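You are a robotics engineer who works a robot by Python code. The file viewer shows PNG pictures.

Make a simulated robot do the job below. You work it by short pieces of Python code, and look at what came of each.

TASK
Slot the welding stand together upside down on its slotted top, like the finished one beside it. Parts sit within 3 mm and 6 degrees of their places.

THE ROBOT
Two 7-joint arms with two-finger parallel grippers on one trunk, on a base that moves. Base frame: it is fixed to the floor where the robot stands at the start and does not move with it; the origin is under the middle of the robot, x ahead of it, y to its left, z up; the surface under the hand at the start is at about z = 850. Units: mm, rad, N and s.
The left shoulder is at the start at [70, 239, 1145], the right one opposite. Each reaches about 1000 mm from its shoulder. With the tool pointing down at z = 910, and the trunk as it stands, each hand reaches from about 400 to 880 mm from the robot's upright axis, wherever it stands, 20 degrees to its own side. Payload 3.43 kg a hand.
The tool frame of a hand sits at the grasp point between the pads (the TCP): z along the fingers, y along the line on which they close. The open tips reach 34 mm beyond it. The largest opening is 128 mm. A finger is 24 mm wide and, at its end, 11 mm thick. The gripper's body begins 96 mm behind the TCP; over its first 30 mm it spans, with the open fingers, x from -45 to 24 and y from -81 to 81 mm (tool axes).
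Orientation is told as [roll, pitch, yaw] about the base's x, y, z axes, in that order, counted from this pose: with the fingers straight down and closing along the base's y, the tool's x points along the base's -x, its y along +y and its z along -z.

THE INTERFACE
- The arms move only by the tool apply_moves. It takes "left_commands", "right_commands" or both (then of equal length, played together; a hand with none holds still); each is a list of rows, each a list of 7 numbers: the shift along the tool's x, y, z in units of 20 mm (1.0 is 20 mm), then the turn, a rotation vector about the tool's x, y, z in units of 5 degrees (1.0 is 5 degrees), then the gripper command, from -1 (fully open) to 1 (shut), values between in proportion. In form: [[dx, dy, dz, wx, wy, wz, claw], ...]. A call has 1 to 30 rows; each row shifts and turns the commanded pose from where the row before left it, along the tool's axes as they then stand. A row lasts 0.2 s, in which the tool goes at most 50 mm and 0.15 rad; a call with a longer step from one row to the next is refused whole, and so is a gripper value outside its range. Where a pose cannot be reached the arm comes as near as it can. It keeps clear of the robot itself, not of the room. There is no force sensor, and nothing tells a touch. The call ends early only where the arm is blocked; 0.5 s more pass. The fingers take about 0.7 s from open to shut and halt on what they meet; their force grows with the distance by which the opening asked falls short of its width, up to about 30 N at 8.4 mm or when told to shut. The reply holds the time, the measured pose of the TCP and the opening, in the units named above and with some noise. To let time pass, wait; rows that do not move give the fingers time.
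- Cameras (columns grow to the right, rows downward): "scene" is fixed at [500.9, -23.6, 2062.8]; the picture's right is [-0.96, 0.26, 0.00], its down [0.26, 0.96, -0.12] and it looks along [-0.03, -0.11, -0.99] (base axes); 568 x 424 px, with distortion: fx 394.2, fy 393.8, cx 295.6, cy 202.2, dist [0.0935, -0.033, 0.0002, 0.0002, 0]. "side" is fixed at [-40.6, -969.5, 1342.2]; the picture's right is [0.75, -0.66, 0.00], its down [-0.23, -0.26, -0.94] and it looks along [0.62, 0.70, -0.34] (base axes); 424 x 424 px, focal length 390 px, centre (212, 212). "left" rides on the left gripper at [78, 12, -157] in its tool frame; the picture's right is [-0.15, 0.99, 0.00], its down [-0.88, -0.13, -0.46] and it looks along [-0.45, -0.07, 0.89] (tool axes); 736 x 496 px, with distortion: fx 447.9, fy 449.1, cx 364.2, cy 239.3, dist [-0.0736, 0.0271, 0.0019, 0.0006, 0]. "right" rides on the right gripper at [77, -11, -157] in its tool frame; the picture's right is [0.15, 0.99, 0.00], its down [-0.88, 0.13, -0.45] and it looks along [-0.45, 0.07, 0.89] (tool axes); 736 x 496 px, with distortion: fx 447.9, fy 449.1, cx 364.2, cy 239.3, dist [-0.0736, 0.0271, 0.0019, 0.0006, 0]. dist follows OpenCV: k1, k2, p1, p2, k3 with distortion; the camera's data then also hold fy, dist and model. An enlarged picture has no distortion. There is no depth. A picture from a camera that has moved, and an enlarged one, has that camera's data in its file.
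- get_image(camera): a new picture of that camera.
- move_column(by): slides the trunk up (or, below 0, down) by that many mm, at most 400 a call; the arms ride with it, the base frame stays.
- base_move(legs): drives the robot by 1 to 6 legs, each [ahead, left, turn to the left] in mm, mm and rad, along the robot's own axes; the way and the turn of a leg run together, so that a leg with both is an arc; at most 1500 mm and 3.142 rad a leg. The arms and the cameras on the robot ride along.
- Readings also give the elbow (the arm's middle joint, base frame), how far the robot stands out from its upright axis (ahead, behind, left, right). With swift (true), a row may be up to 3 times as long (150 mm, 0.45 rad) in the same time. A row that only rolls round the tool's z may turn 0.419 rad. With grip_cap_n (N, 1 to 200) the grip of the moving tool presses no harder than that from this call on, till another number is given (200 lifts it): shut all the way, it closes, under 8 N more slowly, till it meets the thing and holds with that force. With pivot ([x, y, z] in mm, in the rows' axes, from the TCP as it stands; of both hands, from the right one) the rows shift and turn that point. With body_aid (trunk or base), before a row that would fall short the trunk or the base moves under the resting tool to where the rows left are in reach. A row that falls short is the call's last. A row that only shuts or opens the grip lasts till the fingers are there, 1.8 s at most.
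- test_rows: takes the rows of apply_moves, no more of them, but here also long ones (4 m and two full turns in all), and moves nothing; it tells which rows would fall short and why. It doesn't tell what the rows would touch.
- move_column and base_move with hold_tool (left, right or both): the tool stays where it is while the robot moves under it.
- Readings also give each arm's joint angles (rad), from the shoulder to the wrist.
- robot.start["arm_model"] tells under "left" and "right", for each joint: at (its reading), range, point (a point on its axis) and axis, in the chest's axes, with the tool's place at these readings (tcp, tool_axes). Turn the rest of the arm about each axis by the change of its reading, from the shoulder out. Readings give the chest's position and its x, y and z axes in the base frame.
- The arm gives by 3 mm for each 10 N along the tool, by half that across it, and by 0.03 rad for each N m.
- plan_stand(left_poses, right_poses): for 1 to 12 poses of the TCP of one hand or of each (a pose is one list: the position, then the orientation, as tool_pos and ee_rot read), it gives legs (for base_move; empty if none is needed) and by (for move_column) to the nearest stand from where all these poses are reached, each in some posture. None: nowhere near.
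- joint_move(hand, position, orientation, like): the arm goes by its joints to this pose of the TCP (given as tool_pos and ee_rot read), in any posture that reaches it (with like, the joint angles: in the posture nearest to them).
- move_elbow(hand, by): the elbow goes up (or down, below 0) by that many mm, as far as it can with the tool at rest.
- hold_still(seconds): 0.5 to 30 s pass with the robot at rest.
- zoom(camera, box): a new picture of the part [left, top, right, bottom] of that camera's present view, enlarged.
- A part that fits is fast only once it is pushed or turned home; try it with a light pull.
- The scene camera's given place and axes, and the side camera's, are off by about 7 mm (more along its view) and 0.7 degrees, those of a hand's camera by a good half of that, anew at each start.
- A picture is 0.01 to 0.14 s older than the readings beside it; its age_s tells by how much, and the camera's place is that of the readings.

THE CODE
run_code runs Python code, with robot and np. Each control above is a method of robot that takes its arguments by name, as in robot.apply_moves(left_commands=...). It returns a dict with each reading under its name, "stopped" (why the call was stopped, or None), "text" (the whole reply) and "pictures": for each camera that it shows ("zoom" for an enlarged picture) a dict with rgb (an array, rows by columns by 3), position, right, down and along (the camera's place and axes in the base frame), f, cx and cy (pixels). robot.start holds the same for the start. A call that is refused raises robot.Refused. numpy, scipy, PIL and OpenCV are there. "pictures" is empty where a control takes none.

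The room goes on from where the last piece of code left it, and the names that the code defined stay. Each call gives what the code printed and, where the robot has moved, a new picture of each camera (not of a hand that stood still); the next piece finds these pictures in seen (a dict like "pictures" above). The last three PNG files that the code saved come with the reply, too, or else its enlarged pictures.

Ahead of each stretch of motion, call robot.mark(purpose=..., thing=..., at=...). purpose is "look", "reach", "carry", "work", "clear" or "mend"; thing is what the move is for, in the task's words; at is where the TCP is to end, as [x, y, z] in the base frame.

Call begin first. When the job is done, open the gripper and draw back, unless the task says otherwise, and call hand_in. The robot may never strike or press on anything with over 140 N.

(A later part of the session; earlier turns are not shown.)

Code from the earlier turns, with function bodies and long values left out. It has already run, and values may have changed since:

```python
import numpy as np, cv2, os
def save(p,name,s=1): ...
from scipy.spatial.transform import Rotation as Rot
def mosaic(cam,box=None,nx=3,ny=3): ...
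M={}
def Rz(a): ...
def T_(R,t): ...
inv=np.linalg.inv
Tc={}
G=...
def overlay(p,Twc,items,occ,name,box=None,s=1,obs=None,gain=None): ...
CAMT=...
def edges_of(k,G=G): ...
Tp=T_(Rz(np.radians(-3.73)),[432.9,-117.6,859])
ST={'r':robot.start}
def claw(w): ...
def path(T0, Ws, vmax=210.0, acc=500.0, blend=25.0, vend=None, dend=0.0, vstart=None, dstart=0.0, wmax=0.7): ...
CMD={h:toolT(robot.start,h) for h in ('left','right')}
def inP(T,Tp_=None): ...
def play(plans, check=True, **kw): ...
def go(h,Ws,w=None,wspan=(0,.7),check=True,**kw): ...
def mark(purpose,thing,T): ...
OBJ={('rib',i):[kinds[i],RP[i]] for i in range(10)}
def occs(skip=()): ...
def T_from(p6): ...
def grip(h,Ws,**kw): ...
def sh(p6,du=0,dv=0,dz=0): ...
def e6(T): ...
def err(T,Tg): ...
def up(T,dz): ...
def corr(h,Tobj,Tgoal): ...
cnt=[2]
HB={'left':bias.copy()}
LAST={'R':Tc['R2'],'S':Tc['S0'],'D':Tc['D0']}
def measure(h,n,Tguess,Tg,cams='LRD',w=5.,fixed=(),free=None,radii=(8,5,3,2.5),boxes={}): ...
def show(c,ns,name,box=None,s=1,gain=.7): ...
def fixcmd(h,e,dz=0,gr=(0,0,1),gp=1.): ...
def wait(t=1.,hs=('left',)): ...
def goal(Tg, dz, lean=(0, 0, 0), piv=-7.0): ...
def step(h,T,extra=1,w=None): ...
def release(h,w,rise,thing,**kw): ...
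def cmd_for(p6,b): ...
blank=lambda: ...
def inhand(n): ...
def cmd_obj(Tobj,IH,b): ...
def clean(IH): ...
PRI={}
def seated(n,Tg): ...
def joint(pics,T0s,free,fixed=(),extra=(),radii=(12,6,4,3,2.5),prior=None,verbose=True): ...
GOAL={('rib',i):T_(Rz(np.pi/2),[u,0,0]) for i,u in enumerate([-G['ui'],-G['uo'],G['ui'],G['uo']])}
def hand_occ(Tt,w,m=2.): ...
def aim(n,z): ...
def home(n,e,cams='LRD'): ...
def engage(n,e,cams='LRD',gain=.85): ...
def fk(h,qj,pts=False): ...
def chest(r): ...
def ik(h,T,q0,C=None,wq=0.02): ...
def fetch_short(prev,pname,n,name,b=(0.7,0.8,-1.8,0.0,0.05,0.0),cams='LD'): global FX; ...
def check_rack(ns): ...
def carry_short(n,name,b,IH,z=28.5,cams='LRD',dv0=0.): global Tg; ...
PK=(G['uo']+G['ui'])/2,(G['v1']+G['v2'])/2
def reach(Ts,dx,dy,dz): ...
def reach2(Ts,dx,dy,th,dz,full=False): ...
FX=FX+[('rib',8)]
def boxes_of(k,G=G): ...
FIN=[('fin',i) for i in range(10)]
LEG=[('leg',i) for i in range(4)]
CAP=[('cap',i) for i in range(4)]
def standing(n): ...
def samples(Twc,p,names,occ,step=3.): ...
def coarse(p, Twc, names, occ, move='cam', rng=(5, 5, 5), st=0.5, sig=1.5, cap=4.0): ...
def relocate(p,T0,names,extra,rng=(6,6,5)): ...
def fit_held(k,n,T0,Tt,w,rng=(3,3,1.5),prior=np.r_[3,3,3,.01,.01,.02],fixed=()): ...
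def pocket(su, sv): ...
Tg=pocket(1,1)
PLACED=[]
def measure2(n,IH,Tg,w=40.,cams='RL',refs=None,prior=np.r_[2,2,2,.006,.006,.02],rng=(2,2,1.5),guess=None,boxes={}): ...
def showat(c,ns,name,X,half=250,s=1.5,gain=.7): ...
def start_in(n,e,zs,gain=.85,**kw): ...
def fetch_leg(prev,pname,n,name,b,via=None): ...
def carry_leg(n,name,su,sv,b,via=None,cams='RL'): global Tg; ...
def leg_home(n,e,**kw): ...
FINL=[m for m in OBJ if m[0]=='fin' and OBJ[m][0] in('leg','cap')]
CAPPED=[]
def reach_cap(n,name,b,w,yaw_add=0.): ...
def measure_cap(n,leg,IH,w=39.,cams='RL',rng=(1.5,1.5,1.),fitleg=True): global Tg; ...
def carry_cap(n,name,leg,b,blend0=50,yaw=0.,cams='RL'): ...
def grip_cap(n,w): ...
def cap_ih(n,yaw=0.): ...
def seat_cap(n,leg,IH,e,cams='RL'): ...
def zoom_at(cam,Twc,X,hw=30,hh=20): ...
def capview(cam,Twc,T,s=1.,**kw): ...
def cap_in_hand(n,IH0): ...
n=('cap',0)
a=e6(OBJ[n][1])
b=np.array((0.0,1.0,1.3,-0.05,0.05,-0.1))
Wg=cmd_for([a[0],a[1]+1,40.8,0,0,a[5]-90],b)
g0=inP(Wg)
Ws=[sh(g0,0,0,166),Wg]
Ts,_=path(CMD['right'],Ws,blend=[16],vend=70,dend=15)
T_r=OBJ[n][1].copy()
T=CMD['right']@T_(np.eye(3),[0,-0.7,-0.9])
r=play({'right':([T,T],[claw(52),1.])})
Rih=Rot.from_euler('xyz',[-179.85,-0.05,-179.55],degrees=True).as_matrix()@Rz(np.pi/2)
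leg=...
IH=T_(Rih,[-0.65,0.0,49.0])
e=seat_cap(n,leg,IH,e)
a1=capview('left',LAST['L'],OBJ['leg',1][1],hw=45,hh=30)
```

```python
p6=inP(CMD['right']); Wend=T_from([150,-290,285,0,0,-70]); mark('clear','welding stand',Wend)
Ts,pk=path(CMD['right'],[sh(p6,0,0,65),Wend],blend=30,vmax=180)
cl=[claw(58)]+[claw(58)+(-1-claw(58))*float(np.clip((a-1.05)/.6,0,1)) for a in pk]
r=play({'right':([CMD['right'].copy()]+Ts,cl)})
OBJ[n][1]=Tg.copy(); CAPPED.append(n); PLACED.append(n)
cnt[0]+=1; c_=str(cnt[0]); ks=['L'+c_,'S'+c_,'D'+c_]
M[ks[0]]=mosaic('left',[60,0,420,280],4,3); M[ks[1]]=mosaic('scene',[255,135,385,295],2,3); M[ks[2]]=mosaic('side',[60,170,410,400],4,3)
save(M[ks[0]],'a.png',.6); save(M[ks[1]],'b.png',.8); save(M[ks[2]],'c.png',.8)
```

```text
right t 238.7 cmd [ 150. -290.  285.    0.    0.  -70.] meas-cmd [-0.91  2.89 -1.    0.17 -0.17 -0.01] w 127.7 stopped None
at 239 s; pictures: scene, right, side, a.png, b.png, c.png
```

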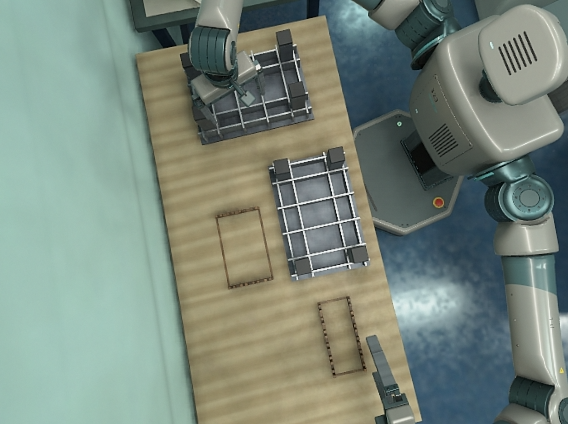

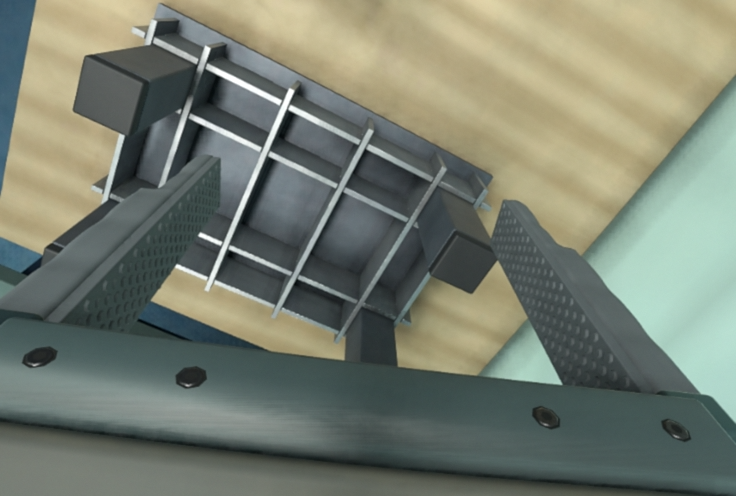

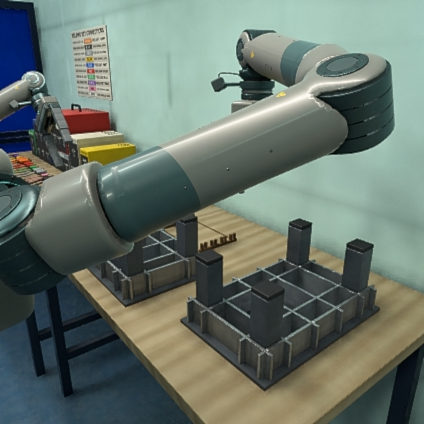

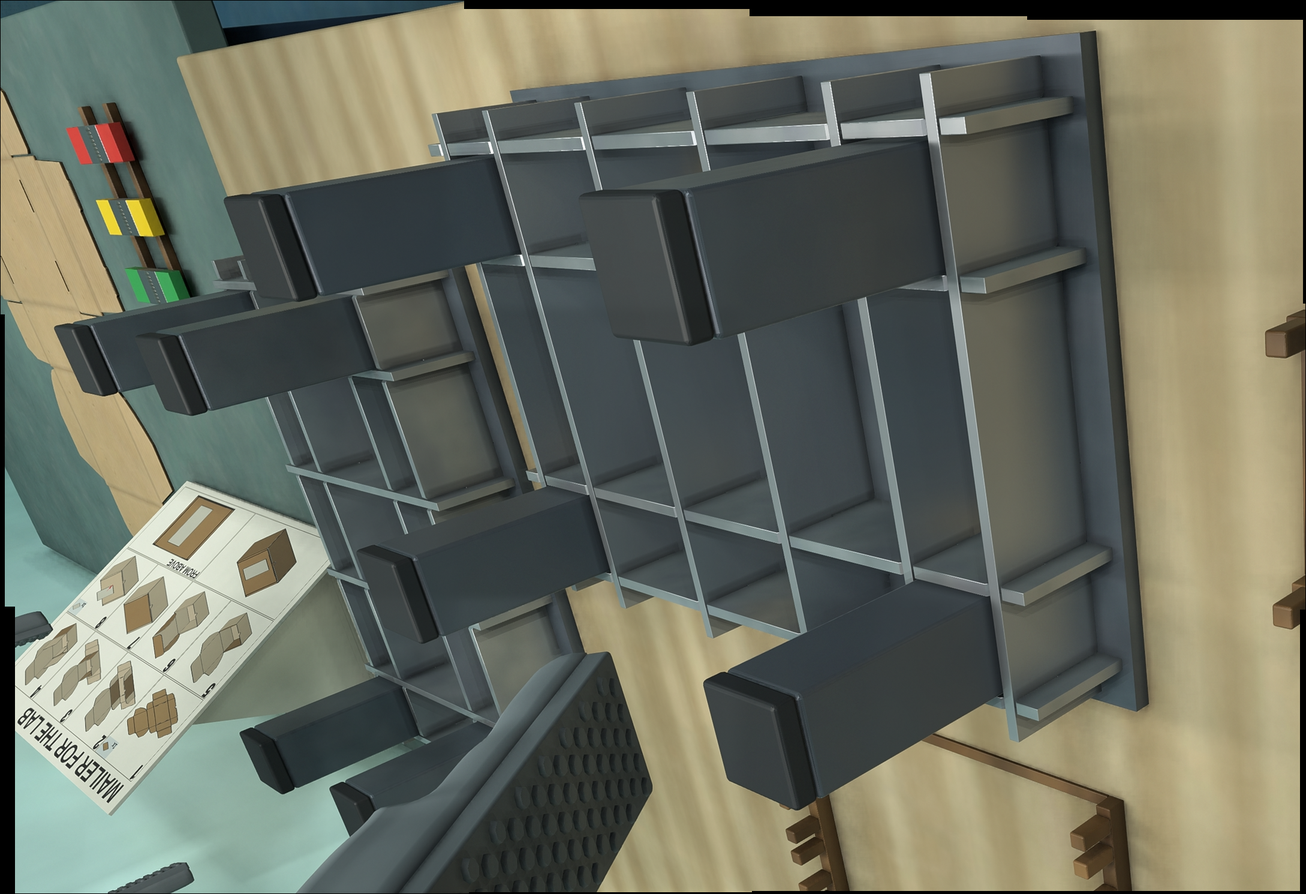

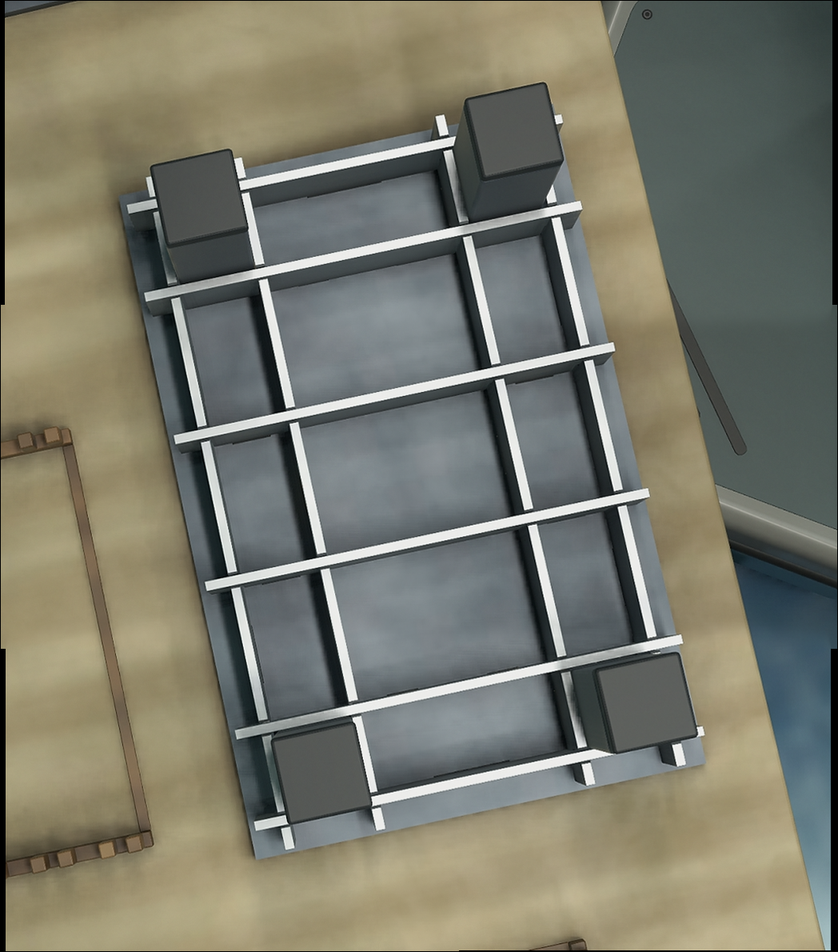

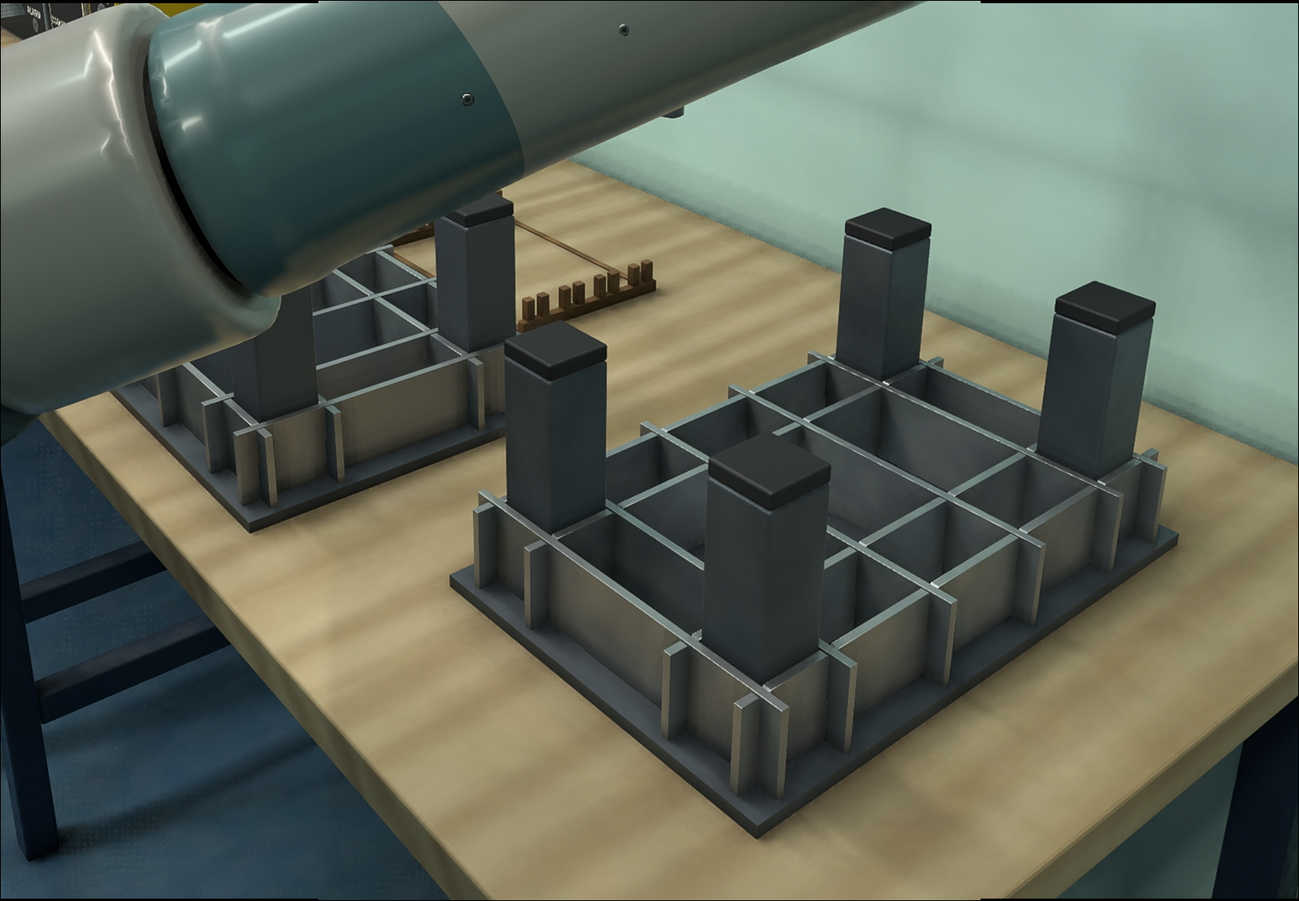

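```python
PRI.clear(); IDEAL=dict(GOAL)
for lg,cp,(su,sv) in [(3,1,(1,1)),(2,2,(-1,1)),(0,3,(-1,-1)),(1,0,(1,-1))]:
    IDEAL['leg',lg]=T_(np.eye(3),[su*PK[0],sv*PK[1],0]); IDEAL['cap',cp]=T_(np.eye(3),[su*PK[0],sv*PK[1],G['lh']-G['c1']])
for k,T in IDEAL.items():
    if k[0]!='rib': OBJ[k][1]=T.copy()
ex=[hand_occ(LAST['L']@inv(CAMT['left']),128,3)]
Tc[ks[0]]=relocate(M[ks[0]],LAST['L'],FX,ex,rng=(3,3,3)); Tc[ks[1]]=Tc['S0']; Tc[ks[2]]=Tc['D0']
for grp in (FX[:4],FX[4:],LEG+CAP):
    joint(ks[:2],Tc,grp,fixed=[m for m in FX if m not in grp],extra=ex,radii=(5,3),prior=np.r_[3,3,3,.02,.02,.03],verbose=False)
    for k in grp: print(k,OBJ[k][0],err(OBJ[k][1],IDEAL[k]))
d,s_=coarse(M[ks[2]],Tc['D0'],FIN+FINL,occs(),move='obj',rng=(4,4,0),st=.25); print('finished stand shift',d)
ST['ks']=ks; overlay(M[ks[0]],Tc[ks[0]],[(T,edges_of(OBJ[k][0]),(255,0,0)) for k,T in IDEAL.items()],occs()+ex,'a.png',[330,0,2000,1400],.7,gain=.7)
```

```text
('rib', 0) LI [-0.22 -0.57 -0.57 -0.01 -0.03  0.04]
('rib', 1) LO [-0.43 -2.03 -1.18 -0.16 -0.15 -0.02]
('rib', 2) LI [-0.14 -0.13 -0.18  0.02 -0.05  0.02]
('rib', 3) LO [-0.33  0.19  0.2   0.04 -0.12 -0.03]
('rib', 4) S2 [ 0.05 -0.28 -0.01 -0.29 -0.01  0.09]
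('rib', 5) S3 [ 0.11  0.11  0.09 -0.08  0.02 -0.07]
('rib', 6) S1 [ 0.13  0.19 -0.06  0.04  0.04 -0.07]
('rib', 9) S3 [ 0.08 -0.29 -0.01 -0.02  0.01 -0.05]
('rib', 7) S2 [ 0.19 -0.75 -0.12 -1.03  0.02 -0.08]
('rib', 8) S1 [-0.37 -0.89 -0.17 -0.72  0.   -0.19]
('leg', 0) leg [-0.05  0.95  0.06  0.69  0.07  0.33]
('leg', 1) leg [-0.68 -0.63  0.49  0.06  0.03  1.5 ]
('leg', 2) leg [-0.12 -0.2   1.17 -0.36 -0.08  0.34]
('leg', 3) leg [-0.31 -0.89  0.92 -0.42 -0.21  2.17]
('cap', 0) cap [-0.95 -1.06  0.8  -1.48  0.6   0.09]
('cap', 1) cap [-1.08  0.68  0.48  0.47  0.1   0.31]
('cap', 2) cap [-0.62  0.16  0.38  0.3   0.65 -0.04]
('cap', 3) cap [ 0.1  -0.64  0.32 -0.    0.44 -0.17]
finished stand shift [0.   0.25 0.  ]
at 239 s; pictures: a.png
```

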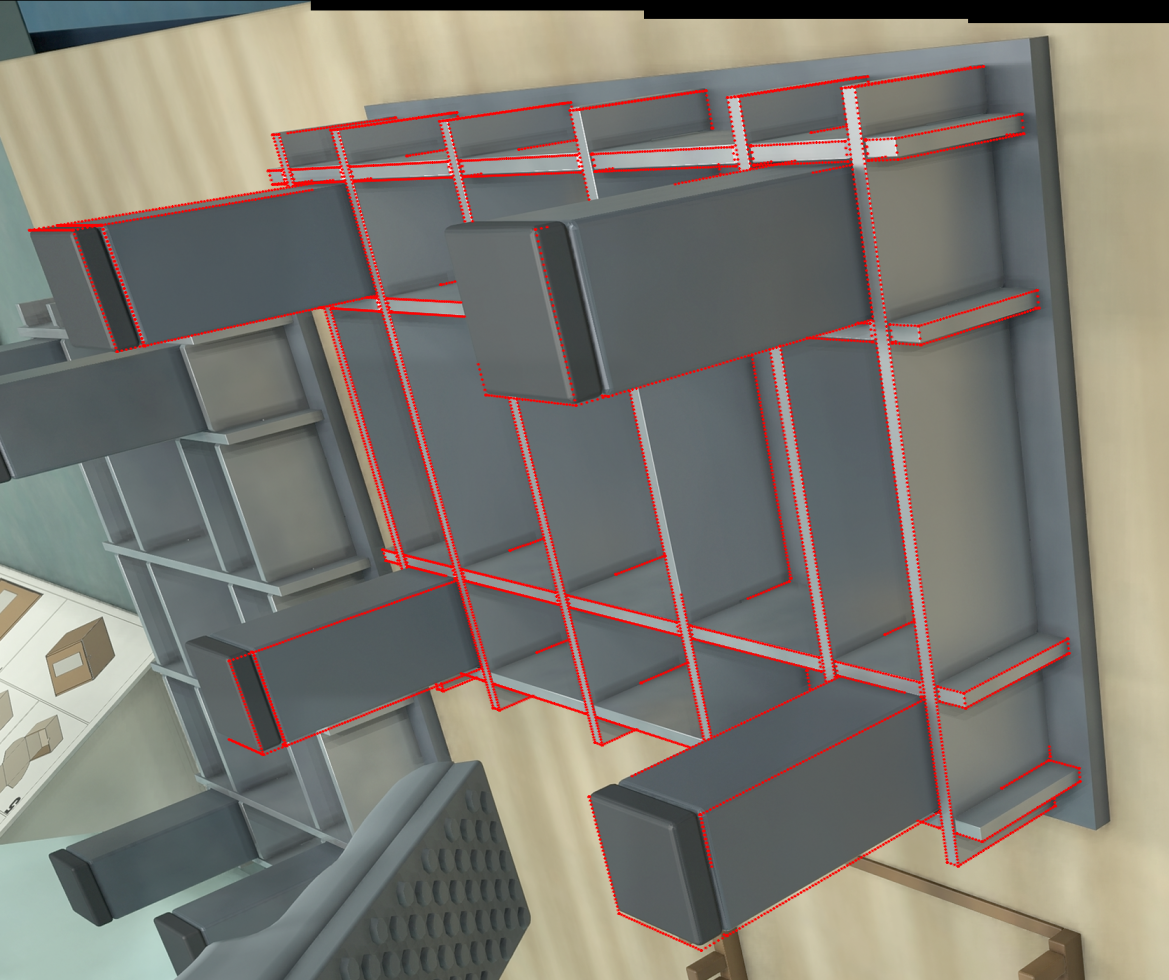

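Request:
hand_in()

```text
Handed in.
```

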